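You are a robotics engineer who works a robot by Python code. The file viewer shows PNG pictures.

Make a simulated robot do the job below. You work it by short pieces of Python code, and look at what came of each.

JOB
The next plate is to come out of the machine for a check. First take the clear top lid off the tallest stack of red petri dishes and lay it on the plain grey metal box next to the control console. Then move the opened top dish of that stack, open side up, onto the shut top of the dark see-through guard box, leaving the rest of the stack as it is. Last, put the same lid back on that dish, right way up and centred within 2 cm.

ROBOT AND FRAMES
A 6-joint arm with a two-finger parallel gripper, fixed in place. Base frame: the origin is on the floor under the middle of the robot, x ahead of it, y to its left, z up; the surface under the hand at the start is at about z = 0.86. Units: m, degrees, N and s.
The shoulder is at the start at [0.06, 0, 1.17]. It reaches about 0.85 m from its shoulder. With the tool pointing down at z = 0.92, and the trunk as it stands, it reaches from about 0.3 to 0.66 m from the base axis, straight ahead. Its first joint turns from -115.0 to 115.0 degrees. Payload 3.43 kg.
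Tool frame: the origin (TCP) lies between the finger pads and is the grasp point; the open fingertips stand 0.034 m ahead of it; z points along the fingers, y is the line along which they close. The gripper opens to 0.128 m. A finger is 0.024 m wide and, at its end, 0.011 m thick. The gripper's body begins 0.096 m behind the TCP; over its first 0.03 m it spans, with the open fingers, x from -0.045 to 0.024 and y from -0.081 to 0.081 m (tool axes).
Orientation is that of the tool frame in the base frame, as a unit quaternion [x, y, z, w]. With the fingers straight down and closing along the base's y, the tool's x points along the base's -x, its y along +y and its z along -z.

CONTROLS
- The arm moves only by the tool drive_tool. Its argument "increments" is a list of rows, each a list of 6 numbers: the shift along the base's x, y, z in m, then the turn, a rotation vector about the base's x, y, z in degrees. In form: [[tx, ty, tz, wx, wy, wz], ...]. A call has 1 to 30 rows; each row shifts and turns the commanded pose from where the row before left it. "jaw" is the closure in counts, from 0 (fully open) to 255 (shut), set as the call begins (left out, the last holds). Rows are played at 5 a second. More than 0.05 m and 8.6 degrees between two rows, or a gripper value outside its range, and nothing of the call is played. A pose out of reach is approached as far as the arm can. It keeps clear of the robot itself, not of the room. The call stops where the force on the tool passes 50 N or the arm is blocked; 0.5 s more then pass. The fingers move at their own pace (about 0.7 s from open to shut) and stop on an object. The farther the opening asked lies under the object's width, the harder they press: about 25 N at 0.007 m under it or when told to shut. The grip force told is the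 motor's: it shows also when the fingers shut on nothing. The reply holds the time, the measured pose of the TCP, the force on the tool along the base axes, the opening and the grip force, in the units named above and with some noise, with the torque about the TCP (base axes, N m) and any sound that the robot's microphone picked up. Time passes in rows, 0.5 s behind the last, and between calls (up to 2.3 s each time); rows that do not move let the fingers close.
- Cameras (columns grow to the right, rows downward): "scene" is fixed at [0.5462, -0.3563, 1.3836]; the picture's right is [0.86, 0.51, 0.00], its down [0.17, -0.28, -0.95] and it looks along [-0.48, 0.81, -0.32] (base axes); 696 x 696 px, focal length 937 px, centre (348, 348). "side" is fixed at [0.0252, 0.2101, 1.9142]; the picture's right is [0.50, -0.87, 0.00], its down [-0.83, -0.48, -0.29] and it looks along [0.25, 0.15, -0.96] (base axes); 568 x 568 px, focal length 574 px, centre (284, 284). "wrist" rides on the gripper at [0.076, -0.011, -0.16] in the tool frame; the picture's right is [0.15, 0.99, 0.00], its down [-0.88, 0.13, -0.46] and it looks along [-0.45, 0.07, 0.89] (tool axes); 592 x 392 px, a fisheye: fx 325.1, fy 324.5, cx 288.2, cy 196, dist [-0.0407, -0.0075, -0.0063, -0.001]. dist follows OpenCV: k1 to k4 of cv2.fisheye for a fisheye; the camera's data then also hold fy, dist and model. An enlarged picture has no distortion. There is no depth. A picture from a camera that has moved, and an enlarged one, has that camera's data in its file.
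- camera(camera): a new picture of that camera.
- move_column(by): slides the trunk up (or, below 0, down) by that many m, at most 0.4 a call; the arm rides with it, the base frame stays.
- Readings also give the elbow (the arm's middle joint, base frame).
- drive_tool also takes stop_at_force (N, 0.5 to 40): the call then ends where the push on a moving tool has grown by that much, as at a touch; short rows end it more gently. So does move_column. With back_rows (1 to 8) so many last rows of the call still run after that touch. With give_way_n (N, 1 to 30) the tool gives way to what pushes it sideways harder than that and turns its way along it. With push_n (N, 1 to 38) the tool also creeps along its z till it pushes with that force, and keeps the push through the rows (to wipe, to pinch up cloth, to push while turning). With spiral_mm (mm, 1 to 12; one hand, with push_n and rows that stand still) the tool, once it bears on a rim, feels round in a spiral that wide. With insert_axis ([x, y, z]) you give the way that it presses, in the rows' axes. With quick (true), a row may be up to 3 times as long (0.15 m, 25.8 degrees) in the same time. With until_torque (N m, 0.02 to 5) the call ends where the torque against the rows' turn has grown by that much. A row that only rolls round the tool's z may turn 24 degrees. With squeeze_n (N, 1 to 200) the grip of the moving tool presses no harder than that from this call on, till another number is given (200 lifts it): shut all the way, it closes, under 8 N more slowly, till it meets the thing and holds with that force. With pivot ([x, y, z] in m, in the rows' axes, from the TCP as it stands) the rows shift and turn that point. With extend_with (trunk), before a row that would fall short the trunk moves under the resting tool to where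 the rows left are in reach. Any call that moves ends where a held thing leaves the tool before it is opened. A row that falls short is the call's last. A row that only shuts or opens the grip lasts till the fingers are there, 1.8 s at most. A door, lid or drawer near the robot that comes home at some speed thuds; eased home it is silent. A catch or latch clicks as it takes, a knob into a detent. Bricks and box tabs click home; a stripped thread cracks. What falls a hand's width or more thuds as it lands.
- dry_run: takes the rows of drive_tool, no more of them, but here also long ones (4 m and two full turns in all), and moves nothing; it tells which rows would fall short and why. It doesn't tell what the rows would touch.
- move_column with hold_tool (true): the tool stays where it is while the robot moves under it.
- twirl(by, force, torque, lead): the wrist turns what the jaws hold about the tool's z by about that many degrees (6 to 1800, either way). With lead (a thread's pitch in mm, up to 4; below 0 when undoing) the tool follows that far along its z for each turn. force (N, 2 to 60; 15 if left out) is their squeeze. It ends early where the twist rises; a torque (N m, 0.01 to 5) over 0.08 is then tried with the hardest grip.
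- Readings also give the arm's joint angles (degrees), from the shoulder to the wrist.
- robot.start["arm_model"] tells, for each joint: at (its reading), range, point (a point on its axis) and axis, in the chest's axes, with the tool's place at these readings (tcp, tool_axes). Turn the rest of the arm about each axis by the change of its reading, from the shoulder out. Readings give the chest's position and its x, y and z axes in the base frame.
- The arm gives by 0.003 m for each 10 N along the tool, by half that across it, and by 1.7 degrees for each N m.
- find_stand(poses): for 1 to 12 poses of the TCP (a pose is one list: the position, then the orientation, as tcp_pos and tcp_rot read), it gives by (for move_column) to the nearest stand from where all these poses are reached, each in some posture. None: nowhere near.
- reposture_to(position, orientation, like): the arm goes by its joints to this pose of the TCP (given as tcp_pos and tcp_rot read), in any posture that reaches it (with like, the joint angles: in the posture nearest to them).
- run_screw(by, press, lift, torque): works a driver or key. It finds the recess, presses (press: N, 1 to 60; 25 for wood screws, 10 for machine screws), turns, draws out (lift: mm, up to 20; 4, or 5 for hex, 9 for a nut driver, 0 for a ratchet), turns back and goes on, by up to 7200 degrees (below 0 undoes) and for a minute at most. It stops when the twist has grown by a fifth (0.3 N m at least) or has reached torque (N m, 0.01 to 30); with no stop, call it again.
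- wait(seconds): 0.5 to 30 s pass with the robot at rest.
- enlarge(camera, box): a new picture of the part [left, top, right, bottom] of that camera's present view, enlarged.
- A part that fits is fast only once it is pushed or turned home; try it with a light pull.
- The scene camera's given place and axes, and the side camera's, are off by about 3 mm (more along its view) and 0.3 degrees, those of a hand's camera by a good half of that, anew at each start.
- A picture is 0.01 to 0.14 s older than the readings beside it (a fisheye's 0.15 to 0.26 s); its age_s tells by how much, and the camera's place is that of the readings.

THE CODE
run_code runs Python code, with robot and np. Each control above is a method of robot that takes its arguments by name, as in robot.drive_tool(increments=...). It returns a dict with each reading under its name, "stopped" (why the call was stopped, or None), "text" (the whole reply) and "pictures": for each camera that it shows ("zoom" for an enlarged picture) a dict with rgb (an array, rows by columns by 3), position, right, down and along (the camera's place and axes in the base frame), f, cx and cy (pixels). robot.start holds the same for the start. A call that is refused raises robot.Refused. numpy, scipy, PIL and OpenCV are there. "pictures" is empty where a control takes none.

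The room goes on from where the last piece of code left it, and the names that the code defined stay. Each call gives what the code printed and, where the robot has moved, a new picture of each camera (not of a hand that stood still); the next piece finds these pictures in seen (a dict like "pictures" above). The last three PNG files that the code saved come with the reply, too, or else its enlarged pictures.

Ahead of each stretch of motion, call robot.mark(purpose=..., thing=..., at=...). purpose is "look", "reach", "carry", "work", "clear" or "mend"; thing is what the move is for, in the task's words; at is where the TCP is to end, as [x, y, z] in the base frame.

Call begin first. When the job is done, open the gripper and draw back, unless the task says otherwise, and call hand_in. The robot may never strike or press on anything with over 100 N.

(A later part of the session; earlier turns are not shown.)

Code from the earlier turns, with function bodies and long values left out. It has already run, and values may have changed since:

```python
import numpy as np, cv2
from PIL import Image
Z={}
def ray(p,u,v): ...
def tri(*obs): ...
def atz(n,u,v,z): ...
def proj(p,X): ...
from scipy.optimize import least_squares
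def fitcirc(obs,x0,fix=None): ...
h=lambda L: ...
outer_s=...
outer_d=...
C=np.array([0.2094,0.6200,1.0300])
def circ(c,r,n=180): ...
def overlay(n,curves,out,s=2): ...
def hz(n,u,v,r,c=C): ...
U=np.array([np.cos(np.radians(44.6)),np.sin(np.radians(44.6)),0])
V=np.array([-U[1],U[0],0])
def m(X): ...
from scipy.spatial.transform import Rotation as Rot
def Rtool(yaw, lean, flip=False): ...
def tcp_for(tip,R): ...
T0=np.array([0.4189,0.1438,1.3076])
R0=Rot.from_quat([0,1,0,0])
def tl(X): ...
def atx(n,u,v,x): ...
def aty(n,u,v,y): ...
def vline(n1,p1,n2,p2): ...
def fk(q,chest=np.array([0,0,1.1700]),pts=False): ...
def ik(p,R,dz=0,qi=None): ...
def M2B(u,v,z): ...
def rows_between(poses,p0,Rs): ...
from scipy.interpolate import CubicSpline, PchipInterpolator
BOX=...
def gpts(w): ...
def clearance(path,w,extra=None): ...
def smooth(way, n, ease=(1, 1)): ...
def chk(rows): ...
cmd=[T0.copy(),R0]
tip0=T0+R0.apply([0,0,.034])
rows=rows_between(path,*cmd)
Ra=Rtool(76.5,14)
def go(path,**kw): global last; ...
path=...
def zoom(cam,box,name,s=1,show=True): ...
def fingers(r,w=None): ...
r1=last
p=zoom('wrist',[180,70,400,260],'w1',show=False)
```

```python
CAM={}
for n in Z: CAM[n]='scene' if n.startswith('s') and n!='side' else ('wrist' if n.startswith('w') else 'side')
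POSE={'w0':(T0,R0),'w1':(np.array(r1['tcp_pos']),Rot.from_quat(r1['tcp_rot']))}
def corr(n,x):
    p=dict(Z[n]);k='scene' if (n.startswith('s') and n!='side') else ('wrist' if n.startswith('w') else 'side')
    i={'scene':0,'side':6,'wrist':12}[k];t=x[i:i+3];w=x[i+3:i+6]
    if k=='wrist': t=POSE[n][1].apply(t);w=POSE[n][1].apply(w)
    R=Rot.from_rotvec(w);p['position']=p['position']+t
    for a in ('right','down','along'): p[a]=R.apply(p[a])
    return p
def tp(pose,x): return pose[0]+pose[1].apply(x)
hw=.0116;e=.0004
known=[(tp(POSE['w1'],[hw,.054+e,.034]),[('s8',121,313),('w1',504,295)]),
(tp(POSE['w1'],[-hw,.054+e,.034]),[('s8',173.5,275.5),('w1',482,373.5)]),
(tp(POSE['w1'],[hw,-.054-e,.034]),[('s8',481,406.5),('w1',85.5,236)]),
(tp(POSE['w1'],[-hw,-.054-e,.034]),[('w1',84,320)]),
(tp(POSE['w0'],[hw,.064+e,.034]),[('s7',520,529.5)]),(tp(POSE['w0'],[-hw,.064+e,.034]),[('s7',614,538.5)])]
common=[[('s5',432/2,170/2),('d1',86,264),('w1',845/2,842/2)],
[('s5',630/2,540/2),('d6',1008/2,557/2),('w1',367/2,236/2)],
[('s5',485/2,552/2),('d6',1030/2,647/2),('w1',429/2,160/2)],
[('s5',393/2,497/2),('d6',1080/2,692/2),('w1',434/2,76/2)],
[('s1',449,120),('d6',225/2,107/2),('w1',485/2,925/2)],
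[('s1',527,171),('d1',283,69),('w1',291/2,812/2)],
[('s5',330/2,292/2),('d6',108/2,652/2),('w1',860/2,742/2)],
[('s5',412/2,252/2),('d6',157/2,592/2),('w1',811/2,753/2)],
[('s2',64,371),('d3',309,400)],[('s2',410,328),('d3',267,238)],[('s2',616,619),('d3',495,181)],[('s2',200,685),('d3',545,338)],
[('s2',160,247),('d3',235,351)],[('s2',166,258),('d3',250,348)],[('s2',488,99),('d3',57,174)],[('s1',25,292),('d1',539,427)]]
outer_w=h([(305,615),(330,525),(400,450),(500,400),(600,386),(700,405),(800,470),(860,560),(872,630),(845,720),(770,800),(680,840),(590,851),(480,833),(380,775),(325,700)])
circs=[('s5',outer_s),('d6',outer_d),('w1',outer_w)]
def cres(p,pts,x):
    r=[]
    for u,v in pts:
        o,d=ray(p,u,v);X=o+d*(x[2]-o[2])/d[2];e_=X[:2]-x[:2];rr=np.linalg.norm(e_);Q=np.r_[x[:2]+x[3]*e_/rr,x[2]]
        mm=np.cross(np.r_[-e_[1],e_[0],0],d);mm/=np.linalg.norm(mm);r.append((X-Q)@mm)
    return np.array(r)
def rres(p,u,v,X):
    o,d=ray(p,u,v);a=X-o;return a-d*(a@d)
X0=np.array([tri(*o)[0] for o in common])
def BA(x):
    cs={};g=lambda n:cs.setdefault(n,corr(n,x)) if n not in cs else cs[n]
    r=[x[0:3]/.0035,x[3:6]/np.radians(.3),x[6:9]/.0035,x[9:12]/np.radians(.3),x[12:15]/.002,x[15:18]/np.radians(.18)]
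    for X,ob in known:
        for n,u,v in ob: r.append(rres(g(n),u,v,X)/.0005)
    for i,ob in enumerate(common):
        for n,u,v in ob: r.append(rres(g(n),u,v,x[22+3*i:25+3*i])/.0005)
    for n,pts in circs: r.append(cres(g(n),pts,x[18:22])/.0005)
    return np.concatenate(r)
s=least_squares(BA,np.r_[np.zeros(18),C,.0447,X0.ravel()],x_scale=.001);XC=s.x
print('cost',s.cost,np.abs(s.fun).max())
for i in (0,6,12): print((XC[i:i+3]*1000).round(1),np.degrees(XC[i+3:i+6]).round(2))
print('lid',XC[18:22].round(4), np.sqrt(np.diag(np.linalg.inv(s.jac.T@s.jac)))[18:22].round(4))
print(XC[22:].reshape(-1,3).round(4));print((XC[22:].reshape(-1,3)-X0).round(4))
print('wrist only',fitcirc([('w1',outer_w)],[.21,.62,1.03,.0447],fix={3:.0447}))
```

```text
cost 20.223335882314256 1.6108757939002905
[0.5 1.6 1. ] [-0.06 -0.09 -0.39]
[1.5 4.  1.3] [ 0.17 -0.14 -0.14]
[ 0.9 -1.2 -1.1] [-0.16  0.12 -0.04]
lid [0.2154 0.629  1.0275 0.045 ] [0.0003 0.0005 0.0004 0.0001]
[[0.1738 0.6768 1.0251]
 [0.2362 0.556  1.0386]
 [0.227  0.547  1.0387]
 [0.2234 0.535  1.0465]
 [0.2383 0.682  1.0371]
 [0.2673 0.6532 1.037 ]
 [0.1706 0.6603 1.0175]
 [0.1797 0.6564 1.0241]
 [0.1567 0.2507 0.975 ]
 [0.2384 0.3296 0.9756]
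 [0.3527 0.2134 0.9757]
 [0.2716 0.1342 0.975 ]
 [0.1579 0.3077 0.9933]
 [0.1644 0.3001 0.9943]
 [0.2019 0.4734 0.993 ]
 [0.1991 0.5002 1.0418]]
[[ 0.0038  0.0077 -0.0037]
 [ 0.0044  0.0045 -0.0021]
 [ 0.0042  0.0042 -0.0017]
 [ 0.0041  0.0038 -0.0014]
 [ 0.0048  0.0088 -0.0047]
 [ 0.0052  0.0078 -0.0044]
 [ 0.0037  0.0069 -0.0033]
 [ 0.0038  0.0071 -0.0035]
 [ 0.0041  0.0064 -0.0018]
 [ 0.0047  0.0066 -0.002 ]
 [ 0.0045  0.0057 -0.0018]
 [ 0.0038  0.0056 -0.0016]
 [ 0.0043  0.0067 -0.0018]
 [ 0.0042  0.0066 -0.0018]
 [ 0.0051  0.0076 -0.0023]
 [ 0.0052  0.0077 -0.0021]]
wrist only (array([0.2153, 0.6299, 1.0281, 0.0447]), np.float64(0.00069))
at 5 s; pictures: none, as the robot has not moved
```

```python
for n in list(Z):
    if not n.endswith('_c'): Z[n+'_c']=corr(n,XC)
Cold=C.copy();C=XC[18:21].copy()
for k in BOX: BOX[k][2]=(BOX[k][2][0]-.002,BOX[k][2][1]-.002)
pts=XC[22:].reshape(-1,3);GB=pts[8:12].mean(0);print('grey box',GB)
g=[atz('d3_c',u,v,.9925) for u,v in [(222,134),(57,174),(28,212),(76,403),(280,348)]]
for a in g: print(a,m(a))
print('grey',[m(a) for a in pts[8:12]])
print('hinges',[m(atz('d3_c',u,v,.994)) for u,v in [(86,384),(117,378),(228,346),(257,340)]])
print('reader',[m(atz('d2_c',u,v,1.042)) for u,v in [(191,160),(212,166),(203,210),(181,206)]])
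print('cable',m(tri(('s3_c',600,235),('d3_c',9,215))))
print('catch',m(tri(('s4_c',256,81),('d4_c',160,311))),m(tri(('s4_c',240,163),('d4_c',217,348))),'curt',m(tri(('s4_c',310,281),('d4_c',207,322))))
YAW=76.1
H=lambda yaw:np.array([np.cos(np.radians(yaw)),np.sin(np.radians(yaw)),0])
def at(c,yaw,z,f=.003):
    X=np.array(c,float)+f*H(yaw);X[2]=z;return X
for lean in (14,15,16):
    Ra=Rtool(YAW,lean);Rb=Rtool(55,lean);Rc=Rtool(72,lean)
    L=[(at(C,YAW,1.045),Ra),(at(C,YAW,1.018),Ra),(at(C,YAW,1.052),Ra),(at(C,YAW,1.07,-.02),Ra),(np.array([.19,.4,1.07]),Rc),(at(GB,55,1.02),Rb),(at(GB,55,.977),Rb),(np.array([.18,.385,1.06]),Rc),(np.array([.18,.385,.995]),Rc)]
    pp=[(tcp_for(a,b),b) for a,b in L]
    print(lean,robot.dry_run(increments=rows_between(pp,*cmd))['text'],clearance(pp[:4],.108))
    print([ik(p,R)[0][3] for p,R in pp])
```

```text
grey box [0.25482392 0.23197145 0.97529244]
[0.2831 0.391  0.9925] u -0.1189 v -0.2170 z 0.9925  r 0.2474 ang(base) -74.1
[0.2023 0.4738 0.9925] u -0.1183 v -0.1013 z 0.9925  r 0.1557 ang(base) -94.8
[0.1699 0.4764 0.9925] u -0.1395 v -0.0767 z 0.9925  r 0.1592 ang(base) -106.6
[0.0772 0.38   0.9925] u -0.2732 v -0.0803 z 0.9925  r 0.2847 ang(base) -119.0
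[0.1744 0.2832 0.9925] u -0.2720 v -0.2174 z 0.9925  r 0.3482 ang(base) -96.8
grey ['u -0.3074 v -0.2281 z 0.9750  r 0.3828 ang(base) -98.8', 'u -0.1938 v -0.2293 z 0.9756  r 0.3003 ang(base) -85.6', 'u -0.1940 v -0.3923 z 0.9757  r 0.4377 ang(base) -71.7', 'u -0.3074 v -0.3918 z 0.9750  r 0.4980 ang(base) -83.5']
hinges ['u -0.2631 v -0.0894 z 0.9940  r 0.2779 ang(base) -116.6', 'u -0.2644 v -0.1098 z 0.9940  r 0.2862 ang(base) -112.9', 'u -0.2623 v -0.1847 z 0.9940  r 0.3208 ang(base) -100.2', 'u -0.2632 v -0.2041 z 0.9940  r 0.3331 ang(base) -97.6']
reader ['u -0.0693 v -0.0824 z 1.0420  r 0.1077 ang(base) -85.5', 'u -0.0812 v -0.1019 z 1.0420  r 0.1303 ang(base) -84.0', 'u -0.1251 v -0.0833 z 1.0420  r 0.1503 ang(base) -101.7', 'u -0.1153 v -0.0626 z 1.0420  r 0.1312 ang(base) -106.9']
cable u -0.1406 v -0.0660 z 1.0077  r 0.1554 ang(base) -110.2
catch u -0.1002 v 0.0508 z 1.2164  r 0.1123 ang(base) -162.3 u -0.1119 v 0.0359 z 1.1804  r 0.1175 ang(base) -153.2 curt u -0.0660 v 0.0567 z 1.1145  r 0.0871 ang(base) -176.1
14 every row is in reach {'post': (0.038, 3), 'catch': (0.023, 3), 'latch': (0.013, 3), 'curtL': (0.011, 0), 'black': (0.044, 3), 'p1': (0.051, 1), 'p2': (0.013, 1), 'sens': (0.02, 1), 'sensb': (0.005, 1)}
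[np.float64(25.4), np.float64(33.1), np.float64(23.0), np.float64(41.3), np.float64(112.0), np.float64(140.4), np.float64(144.1), np.float64(116.9), np.float64(122.6)]
15 every row is in reach {'post': (0.039, 3), 'catch': (0.022, 2), 'latch': (0.013, 3), 'curtL': (0.011, 0), 'black': (0.044, 3), 'p1': (0.051, 1), 'p2': (0.013, 1), 'sens': (0.02, 1), 'sensb': (0.005, 1)}
[np.float64(31.7), np.float64(37.9), np.float64(29.4), np.float64(44.9), np.float64(113.2), np.float64(141.5), np.float64(145.1), np.float64(118.1), np.float64(123.8)]
16 every row is in reach {'post': (0.038, 3), 'catch': (0.021, 0), 'latch': (0.013, 3), 'curtL': (0.011, 0), 'black': (0.044, 3), 'p1': (0.051, 1), 'p2': (0.013, 1), 'sens': (0.02, 1), 'sensb': (0.006, 1)}
[np.float64(36.8), np.float64(42.0), np.float64(35.1), np.float64(48.2), np.float64(114.4), np.float64(142.5), np.float64(146.1), np.float64(119.3), np.float64(124.9)]
at 5 s; pictures: scene, wrist, side
```

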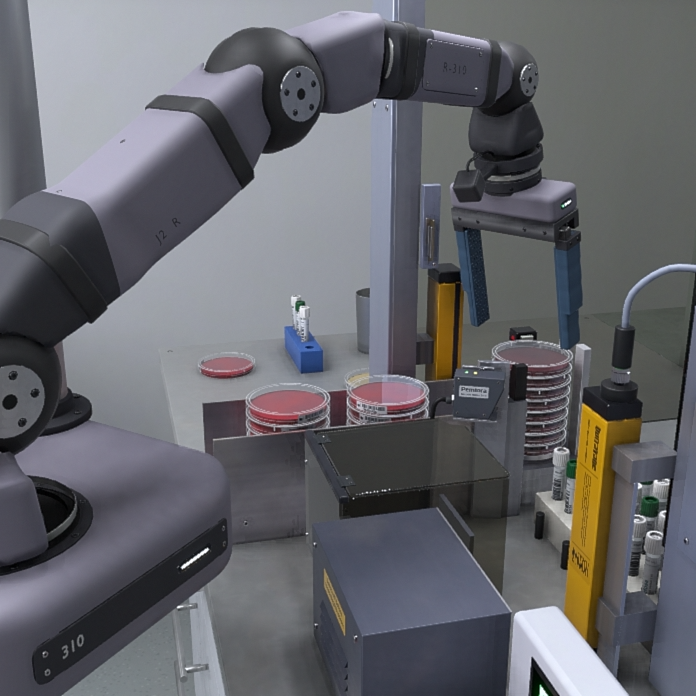

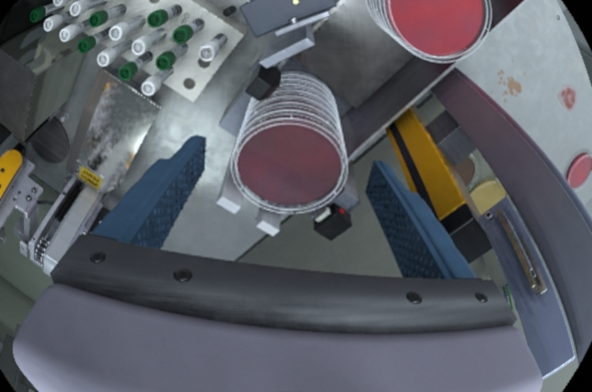

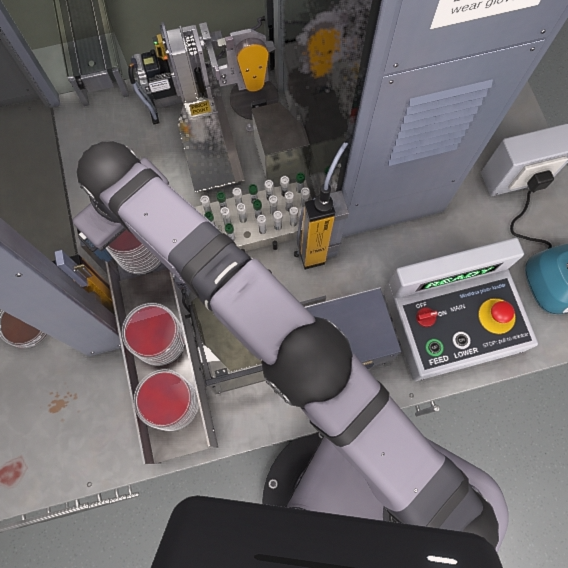

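```python
LEAN=15.0
def cur():
    R=cmd[1];tip=cmd[0]+R.apply([0,0,.034]);z=R.apply([0,0,1]);y=R.apply([0,1,0])
    return tip,float(np.degrees(np.arctan2(y[1],y[0]))-90)%360,float(np.degrees(np.arccos(-z[2])))
print(cur())
path=smooth([cur(),(at(C,YAW,1.046,-.002),YAW,LEAN),(at(C,YAW,1.035),YAW,LEAN),(at(C,YAW,1.0232),YAW,LEAN)],9)
print(clearance(path,.108))
robot.mark(purpose='reach',thing='clear top lid of the tallest stack',at=[float(x) for x in path[-1][0]])
r2=go(path)
def wz(name,box,r,show=False):
    zoom('wrist',box,name,show=show);POSE[name]=(np.array(r['tcp_pos']),Rot.from_quat(r['tcp_rot']));Z[name+'_c']=corr(name,XC)
def fz(cam,name,box,show=False):
    zoom(cam,box,name,show=show);Z[name+'_c']=corr(name,XC)
wz('w2',[180,60,400,260],r2);fz('scene','s9',[465,300,605,410])
overlay('w2_c',[(circ(C,.045),(0,255,0)),(fingers(r2),(255,255,0))],'o1.png')
overlay('s9_c',[(circ(C,.045),(0,255,0)),(fingers(r2),(255,255,0))],'o2.png')
```

```text
(array([0.21138798, 0.60089377, 1.06      ]), 76.5, 13.999999999999948)
{'post': (0.04, 2), 'catch': (0.021, 3), 'latch': (0.012, 1), 'curtL': (0.011, 4), 'reader': (0.057, 0), 'black': (0.036, 0), 'p1': (0.051, 5), 'p2': (0.013, 8), 'sens': (0.02, 8), 'sensb': (0.009, 8)}
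(9, np.float64(0.0082), np.float64(0.34))
time: 6.9
tcp_pos: [0.2135, 0.6244, 1.0535]
tcp_rot: [-0.612, 0.779, 0.081, 0.105]
ft_force: [-0.6, -0.2, 0.2]
torque: [0.01, 0.02, -0.04]
gripper_width: 0.108
finger_force: 0.1
joint angles: [-76.2, 58.5, 0.0, 38.0, -0.1, 68.4, 0.0]
elbow: [0.1235, 0.2638, 1.2962]
joints allow a turn about the tool's z of: [170.0, -170.0]
trunk travel left (down, up): [-0.85, 0.14]
chest position: [-0.0002, -0.0005, 1.1697]
chest axes: [[1.0, 0.0, 0.0], [0.0, 1.0, 0.0], [0.0, 0.0, 1.0]]
err [-0.0005  0.0011 -0.0025] [ 0.21 -0.19  0.19] tip [0.2157 0.6331 1.0207]
at 7 s; pictures: scene, wrist, side, o1.png, o2.png
```

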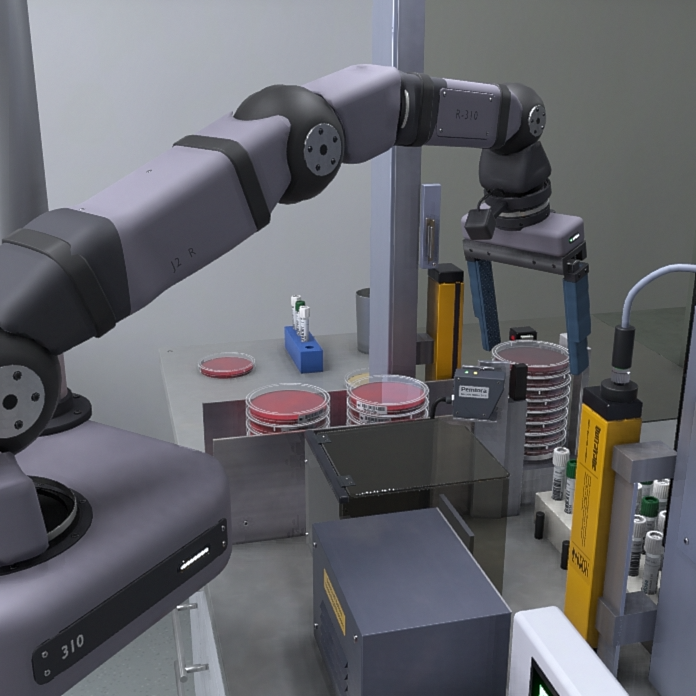

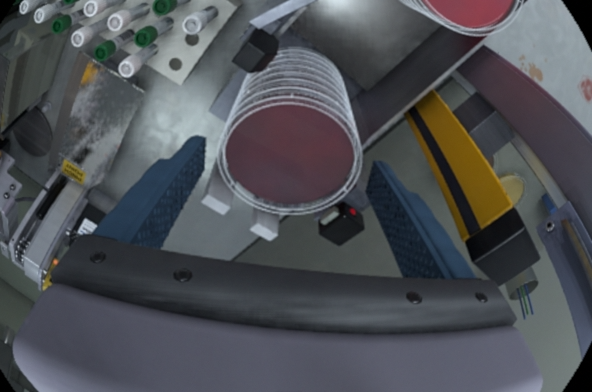

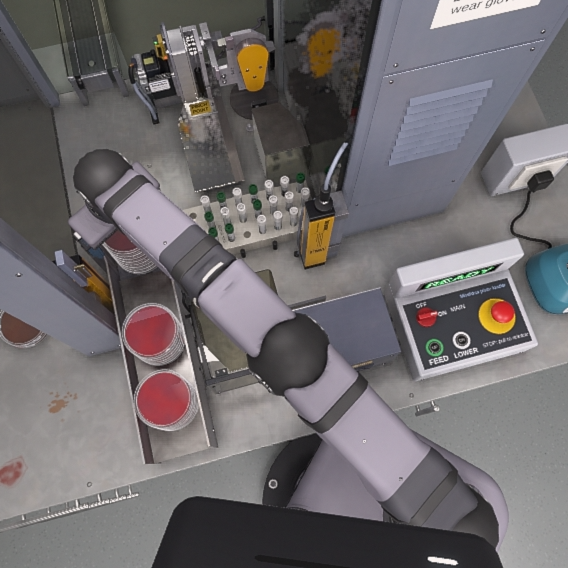

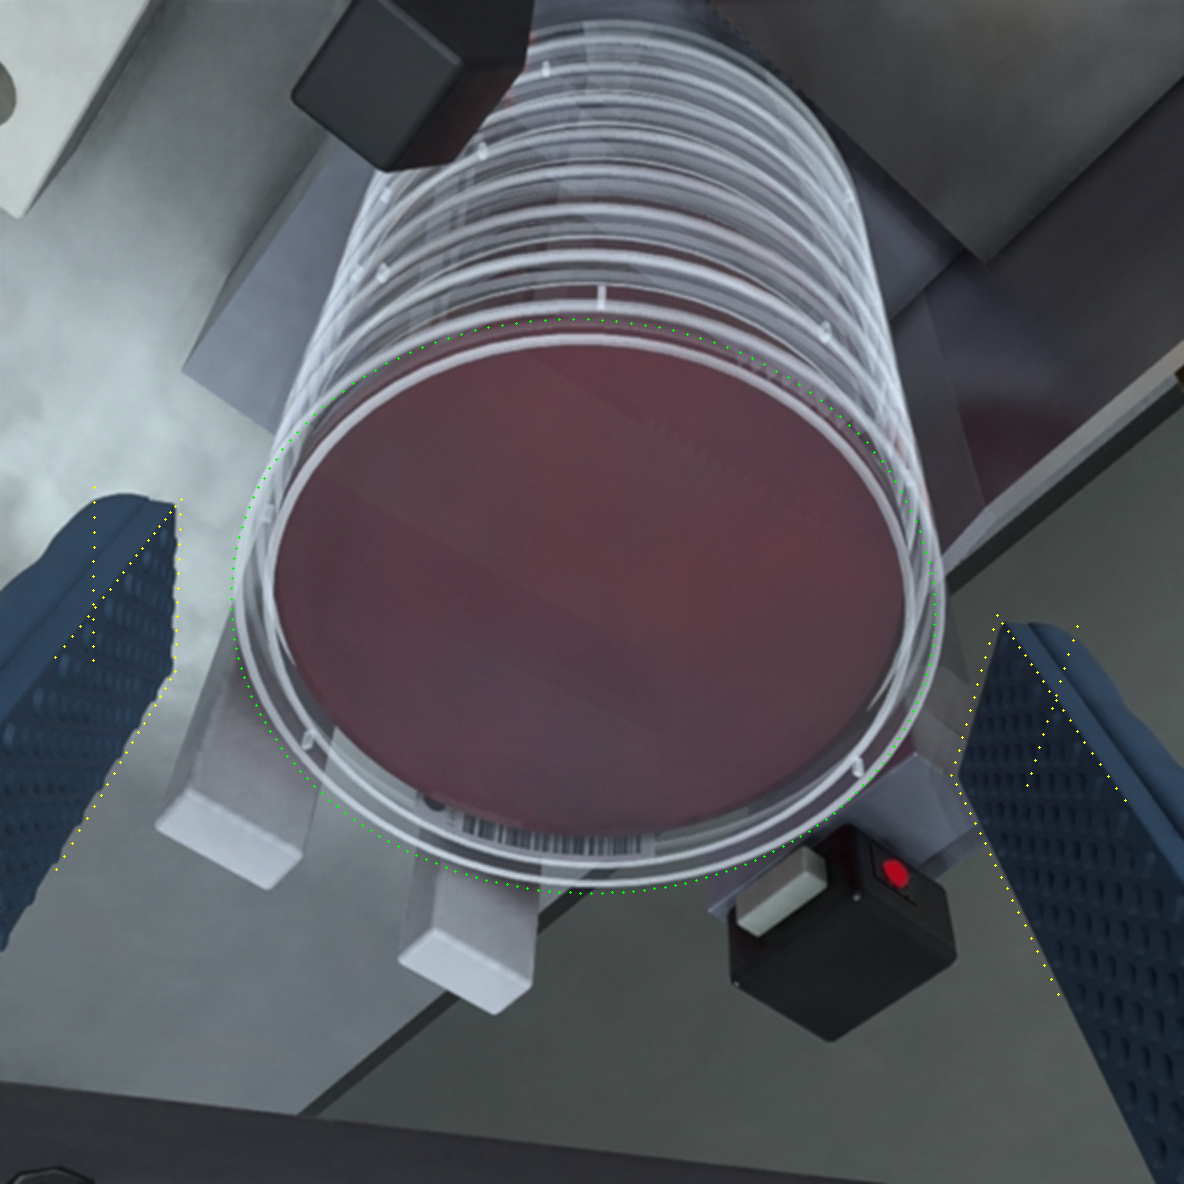

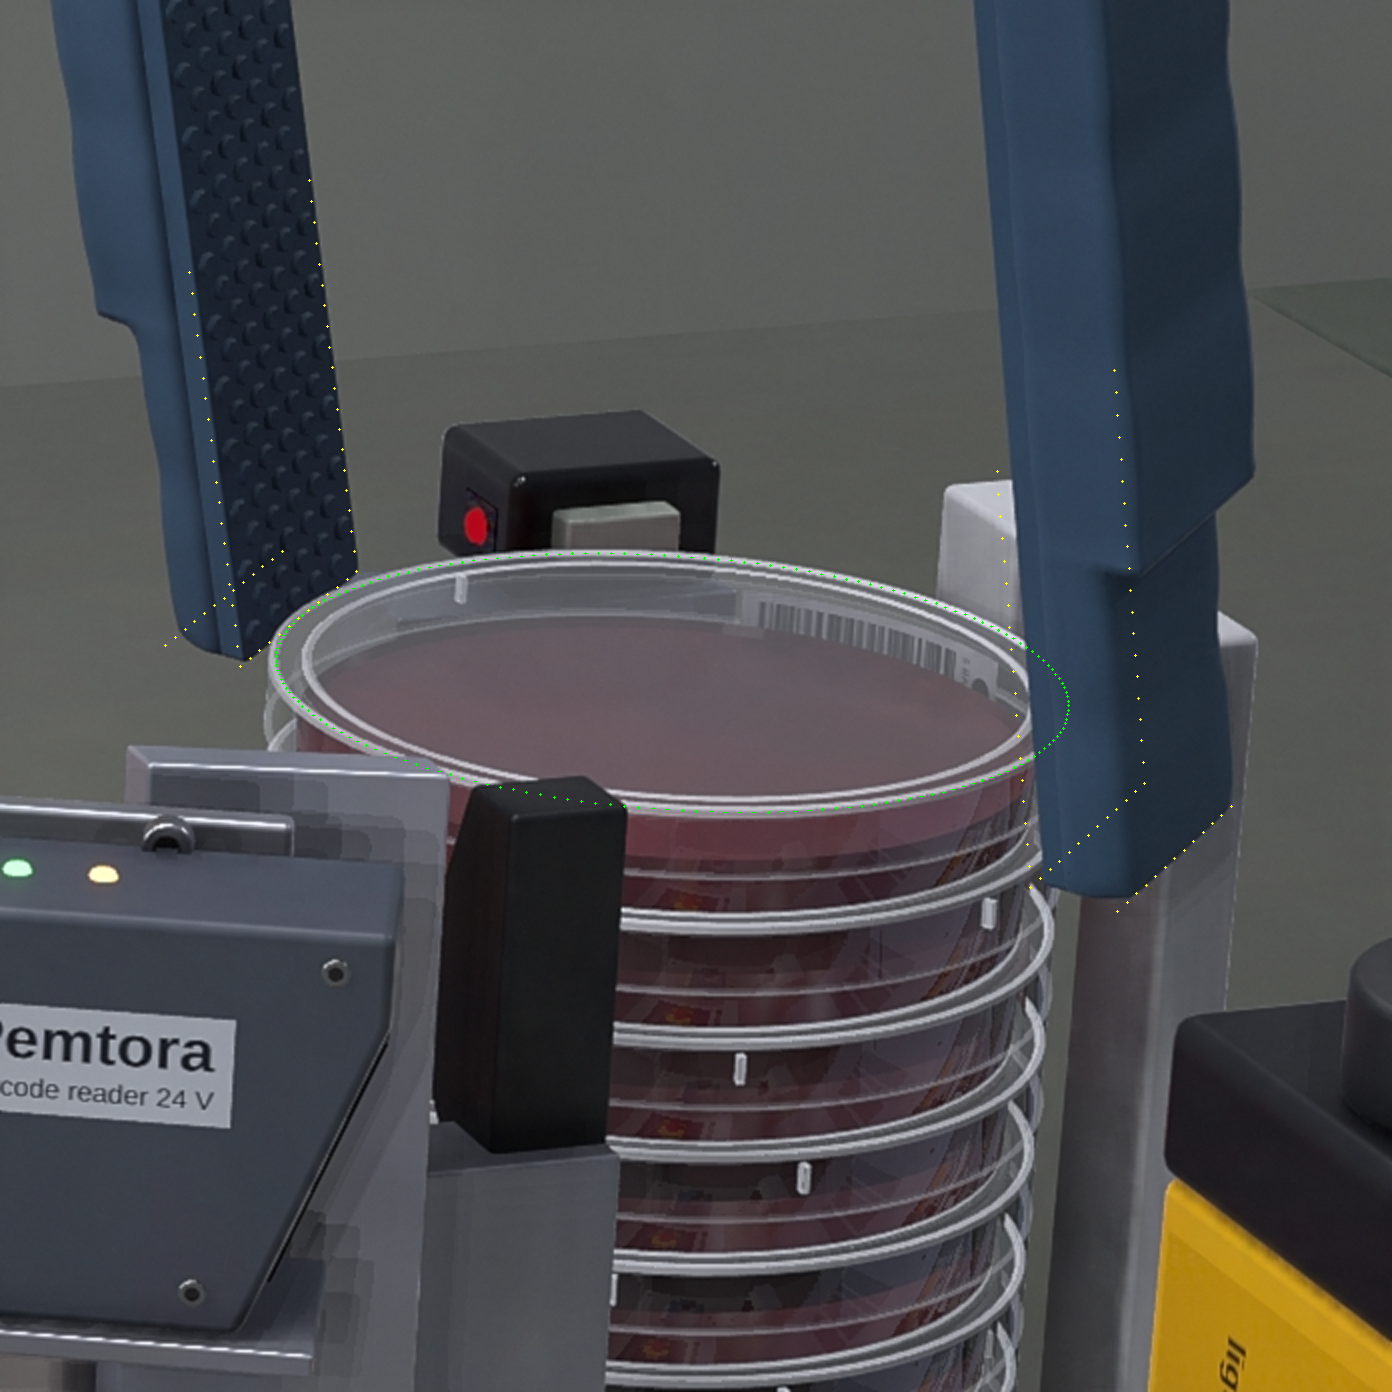

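```python
rr=robot.camera(camera='wrist');print(rr['text'])
print(Z['w2']['position'],seen['wrist']['position'],r2['pictures']['wrist']['position'] if r2['pictures'] else None)
from scipy.ndimage import map_coordinates, gaussian_filter
def ringfit(name,c0,r,free_r=False,band=.0016,mask=None):
    p=Z[name];g=gaussian_filter(p['rgb'].astype(float).min(2),.8);c=np.array(c0,float)
    for it in range(4):
        pts=[]
        for a in np.radians(np.arange(0,360,4)):
            rs=r+np.linspace(-band,band,33);X=np.stack([c[0]+rs*np.cos(a),c[1]+rs*np.sin(a),np.full(33,c[2])],1);q=proj(p,X)
            if q.min()<2 or q.max()>g.shape[0]-3: continue
            v=map_coordinates(g,[q[:,1]-.5,q[:,0]-.5],order=1);i=v.argmax()
            if 2<i<30 and v[i]-max(v[:i].min(),v[i:].min())>18: pts.append(q[i])
        s=least_squares(lambda x:cres(p,pts,np.r_[x,r])*1000,c,loss='soft_l1',f_scale=.15,x_scale=.001);c=s.x
    return c,len(pts),np.median(np.abs(s.fun))
ow=h([(237,590),(265,475),(350,380),(470,322),(600,306),(730,335),(850,415),(920,520),(940,610),(910,730),(820,820),(700,872),(590,884),(460,862),(340,795),(262,695)])
c,_=fitcirc([('w2_c',ow)],[*C,.045],fix={3:.045});print(c,_)
c2=ringfit('w2_c',c[:3],.045);print(c2)
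def intool(X,name): return POSE[name][1].inv().apply(X-POSE[name][0]).round(4)
print('lid in tool',intool(c2[0],'w2'), ringfit('w1_c',C,.045))
```

```text
taken
[0.1968 0.5111 1.1882] [0.1968 0.5111 1.1882] None
[0.2146 0.6283 1.0266 0.045 ] 0.00066
(array([0.21441877, 0.62808439, 1.02643875]), 85, np.float64(0.016254069740801055))
lid in tool [0.0035 0.     0.0271] (array([0.21538983, 0.62828215, 1.02847396]), 84, np.float64(0.06392942233365798))
at 7 s; pictures: none, as the robot has not moved
```

```python
robot.mark(purpose='reach',thing='clear top lid of the tallest stack',at=[float(x) for x in cmd[0]+[0,0,.001]])
pp=(cmd[0]+[0,0,.001],cmd[1])
r3=go([pp]*5,jaw=255,squeeze_n=7)
wz('w3',[180,60,400,260],r3);fz('scene','s10',[465,300,605,410],show=True)
c3=ringfit('w3_c',c2[0],.045);print(c3,intool(c3[0],'w3'))
```

```text
(5, np.float64(0.001), np.float64(0.0))
time: 9.5
tcp_pos: [0.2146, 0.6236, 1.0556]
tcp_rot: [-0.612, 0.779, 0.081, 0.105]
ft_force: [-0.6, 0.9, 0.2]
mean force: [-0.3, 0.07, 0.03]
torque: [0.02, -0.01, -0.01]
gripper_width: 0.0913
finger_force: 6.9
joint angles: [-76.1, 58.7, 0.0, 37.2, -0.1, 68.9, -0.2]
elbow: [0.124, 0.2641, 1.2946]
joints allow a turn about the tool's z of: [170.0, -170.0]
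trunk travel left (down, up): [-0.85, 0.14]
chest position: [-0.0002, -0.0005, 1.1697]
chest axes: [[1.0, 0.0, 0.0], [0.0, 1.0, 0.0], [0.0, 0.0, 1.0]]
err [ 0.0006  0.0003 -0.0014] [ 0.21 -0.19  0.19] tip [0.2168 0.6323 1.0228]
(array([0.21481328, 0.62638761, 1.0272375 ]), 85, np.float64(0.049860414459176196)) [0.0048 0.0005 0.0281]
at 10 s; pictures: scene, wrist, side, s10.png
```

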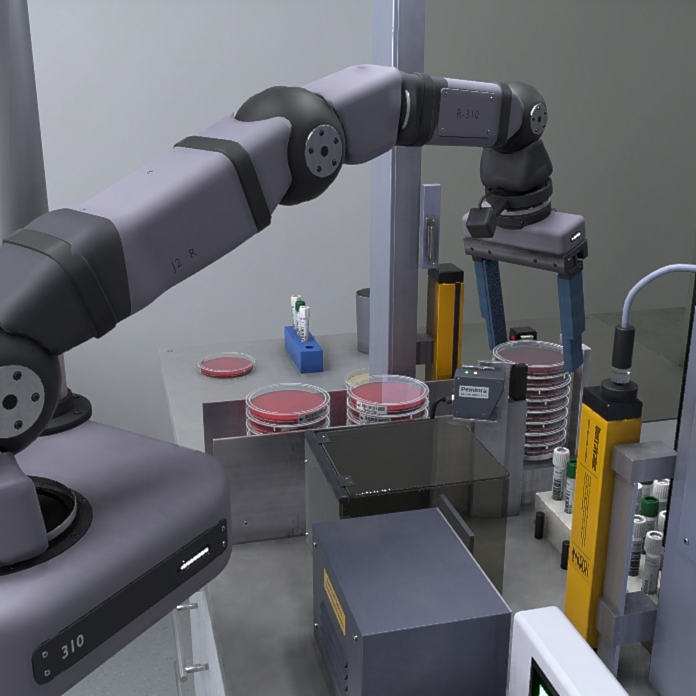

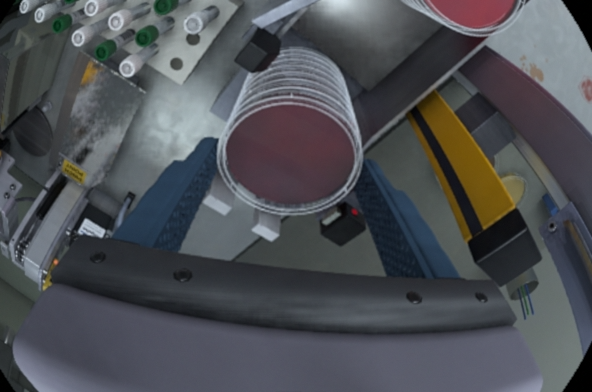

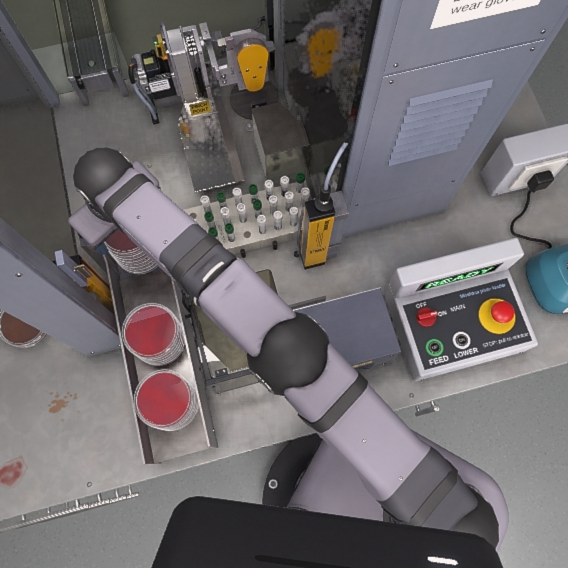

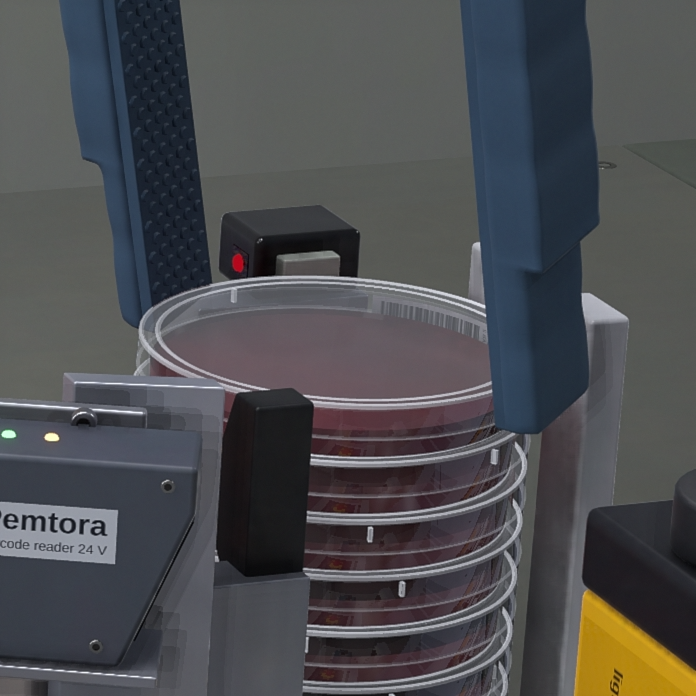

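```python
def disc(ct,r,hh):
    # points of a level disc held in the leaning tool
    Ri=Rtool(0,LEAN).inv();P=[]
    for a in np.linspace(0,2*np.pi,24,endpoint=False):
        for z in (0,-hh): P.append(np.array(ct)+Ri.apply([r*np.cos(a),r*np.sin(a),z]))
    return np.array(P)
YB=56.
t0=cur()[0]
path=smooth([cur(),(t0+[0,0,.018],YAW,LEAN),(M2B(-.008,-.014,1.062),YAW,LEAN),(M2B(-.075,-.08,1.078),75,LEAN),(M2B(-.18,-.205,1.06),67,LEAN),(at(GB,YB,1.018)+.008*V,57,LEAN),(at(GB,YB,.988),YB,LEAN)],26,ease=(2,1))
print(clearance(path[5:],.0913,disc([.0048,0,.028],.046,.0075)))
rows=rows_between(path,*cmd);print(chk(rows));print(np.array(rows)[:8,:3].round(4))
d=robot.dry_run(increments=rows+[[0,0,-.012,0,0,0]])['text'];print(d)
if 'every row' in d:
    robot.mark(purpose='carry',thing='clear lid to the plain grey metal box',at=[float(x) for x in path[-1][0]-[0,0,.0097]])
    r4=go(path)
    wz('w4',[180,60,400,260],r4);fz('scene','s11',[310,470,520,680],show=True)
    c4=ringfit('w4_c',tp(POSE['w4'],[.0048,.0005,.0281]),.045);print(c4,intool(c4[0],'w4'))
```

```text
{'post': (0.057, 0), 'catch': (0.04, 0), 'latch': (0.029, 0), 'curtL': (0.03, 0), 'curtR': (0.059, 10), 'reader': (0.016, 0), 'black': (0.022, 0), 'p1': (0.04, 0), 'p2': (0.033, 0), 'sens': (0.041, 0), 'sensb': (0.054, 0), 'console': (0.027, 20)}
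(26, np.float64(0.027), np.float64(2.09))
[[ 0.      0.      0.0003]
 [-0.      0.      0.0025]
 [ 0.      0.      0.0064]
 [ 0.     -0.0001  0.0102]
 [ 0.0024 -0.0101  0.0135]
 [ 0.0009 -0.0176  0.0082]
 [-0.0004 -0.0227  0.0059]
 [-0.0006 -0.0266  0.0044]]
every row is in reach
(26, np.float64(0.027), np.float64(2.09))
time: 15.0
tcp_pos: [0.2514, 0.2286, 1.0192]
tcp_rot: [-0.465, 0.876, 0.059, 0.117]
ft_force: [0.8, -0.5, 0.0]
torque: [-0.02, -0.01, 0.0]
gripper_width: 0.0913
finger_force: 6.8
joint angles: [-48.7, -5.0, 0.0, 144.3, 3.5, 25.8, -10.2]
elbow: [0.0666, 0.0056, 1.4703]
joints allow a turn about the tool's z of: [180.0, -160.0]
trunk travel left (down, up): [-0.85, 0.14]
chest position: [-0.0003, -0.0005, 1.1697]
chest axes: [[1.0, 0.0, 0.0001], [0.0, 1.0, 0.0], [-0.0001, 0.0, 1.0]]
err [-0.0002  0.0014 -0.0016] [-0.13 -0.29 -0.12] tip [0.2565 0.2358 0.9864]
(array([0.25412498, 0.23196386, 0.99170097]), 88, np.float64(0.06956641590575102)) [ 0.003  -0.0002  0.0277]
at 15 s; pictures: scene, wrist, side, s11.png
```

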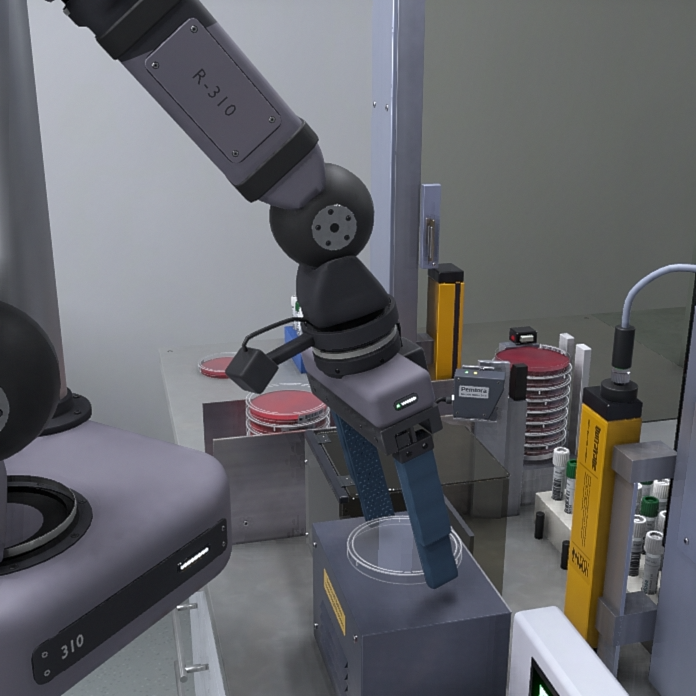

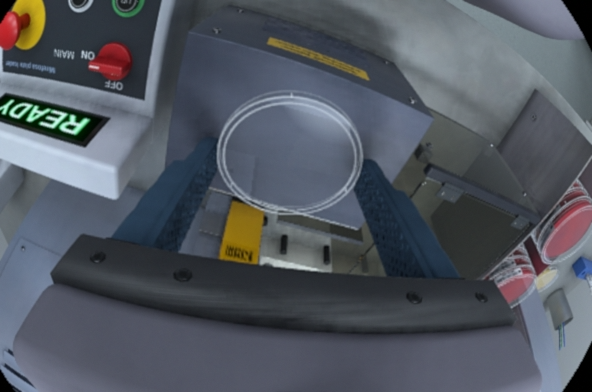

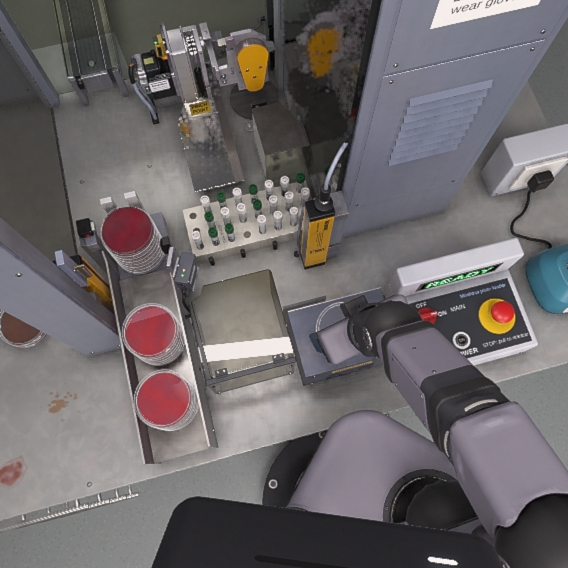

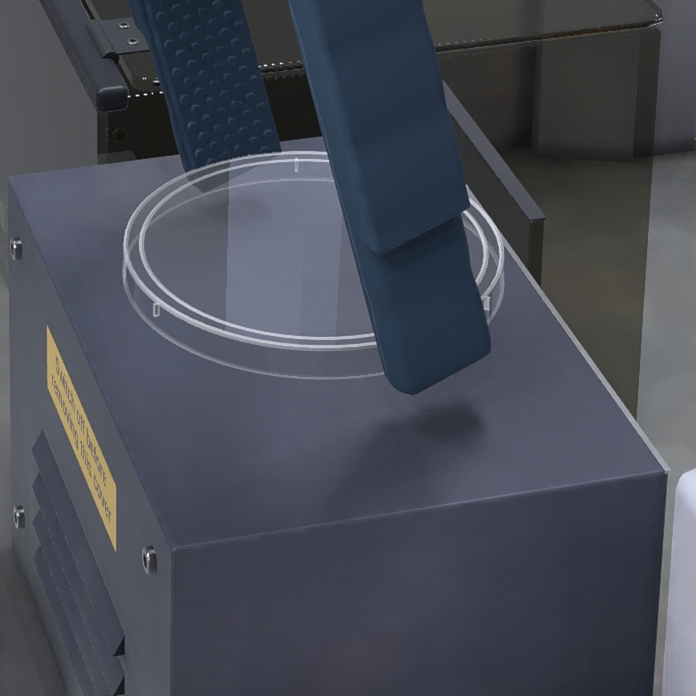

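```python
def down(steps): 
    return [(cmd[0]-[0,0,z],cmd[1]) for z in np.cumsum(steps)]
r5=go(down([.003,.0025,.0015,.001,.001,.001,.001,.001]),stop_at_force=2)
fz('scene','s12',[310,470,520,680],show=True)
```

```text
(8, np.float64(0.003), np.float64(0.0))
time: 17.1
tcp_pos: [0.2508, 0.2274, 1.0106]
tcp_rot: [-0.465, 0.875, 0.059, 0.117]
ft_force: [1.0, 0.1, 0.7]
torque: [-0.01, 0.02, -0.02]
gripper_width: 0.0913
finger_force: 7.0
joint angles: [-48.6, -3.8, 0.0, 145.3, 4.0, 23.6, -10.8]
elbow: [0.0681, 0.0123, 1.4704]
joints allow a turn about the tool's z of: [180.0, -160.0]
trunk travel left (down, up): [-0.85, 0.14]
chest position: [-0.0002, -0.0006, 1.1697]
chest axes: [[1.0, 0.0, 0.0], [0.0, 1.0, 0.0001], [0.0, -0.0001, 1.0]]
stopped in row 8: the force on the tool changed by as much as was asked; the commanded pose now lies on the row's line, as far along as the tool got
err [-0.0008  0.0002  0.0018] [-0.13 -0.3  -0.07] tip [0.2559 0.2346 0.9778]
at 17 s; pictures: scene, wrist, side, s12.png
```

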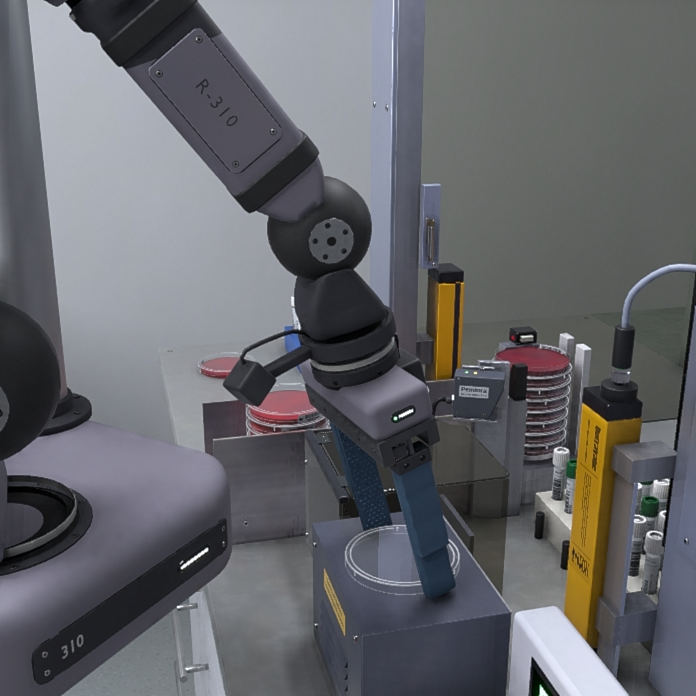

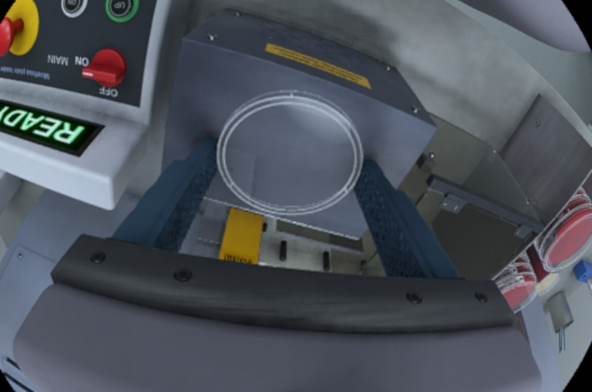

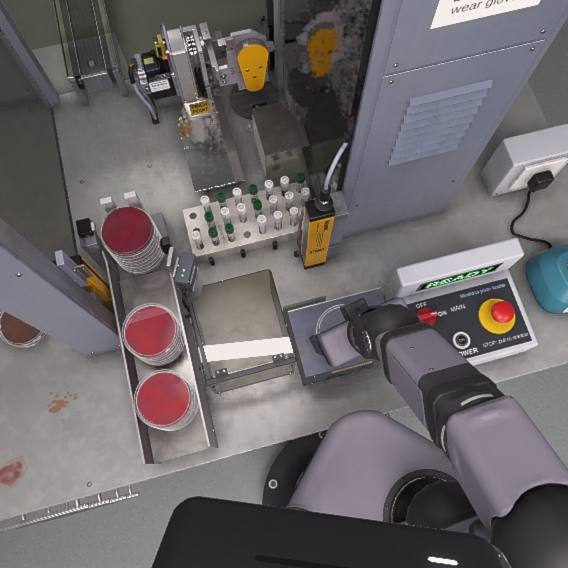

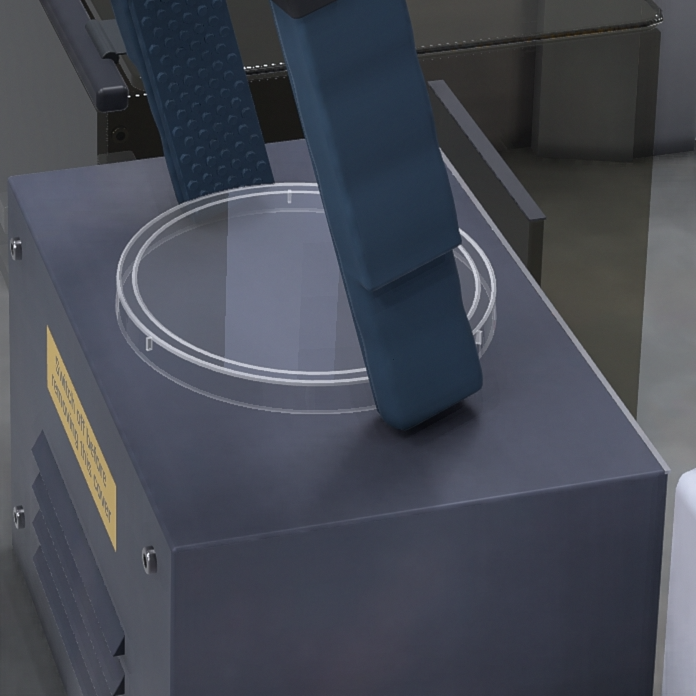

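```python
cmd[0]=np.r_[path[-1][0][:2],1.0106];cmd[1]=path[-1][1]
fz('scene','s13',[480,325,586,431]);fz('side','d13',[88,192,178,282])
overlay('s13_c',[(circ(C-[0,0,.0012],.0425),(0,255,0)),(circ(C-[0,0,.0136],.045),(0,255,255))],'o1.png')
overlay('d13_c',[(circ(C-[0,0,.0012],.0425),(0,255,0))],'o2.png')
```

```text
at 17 s; pictures: o1.png, o2.png
```

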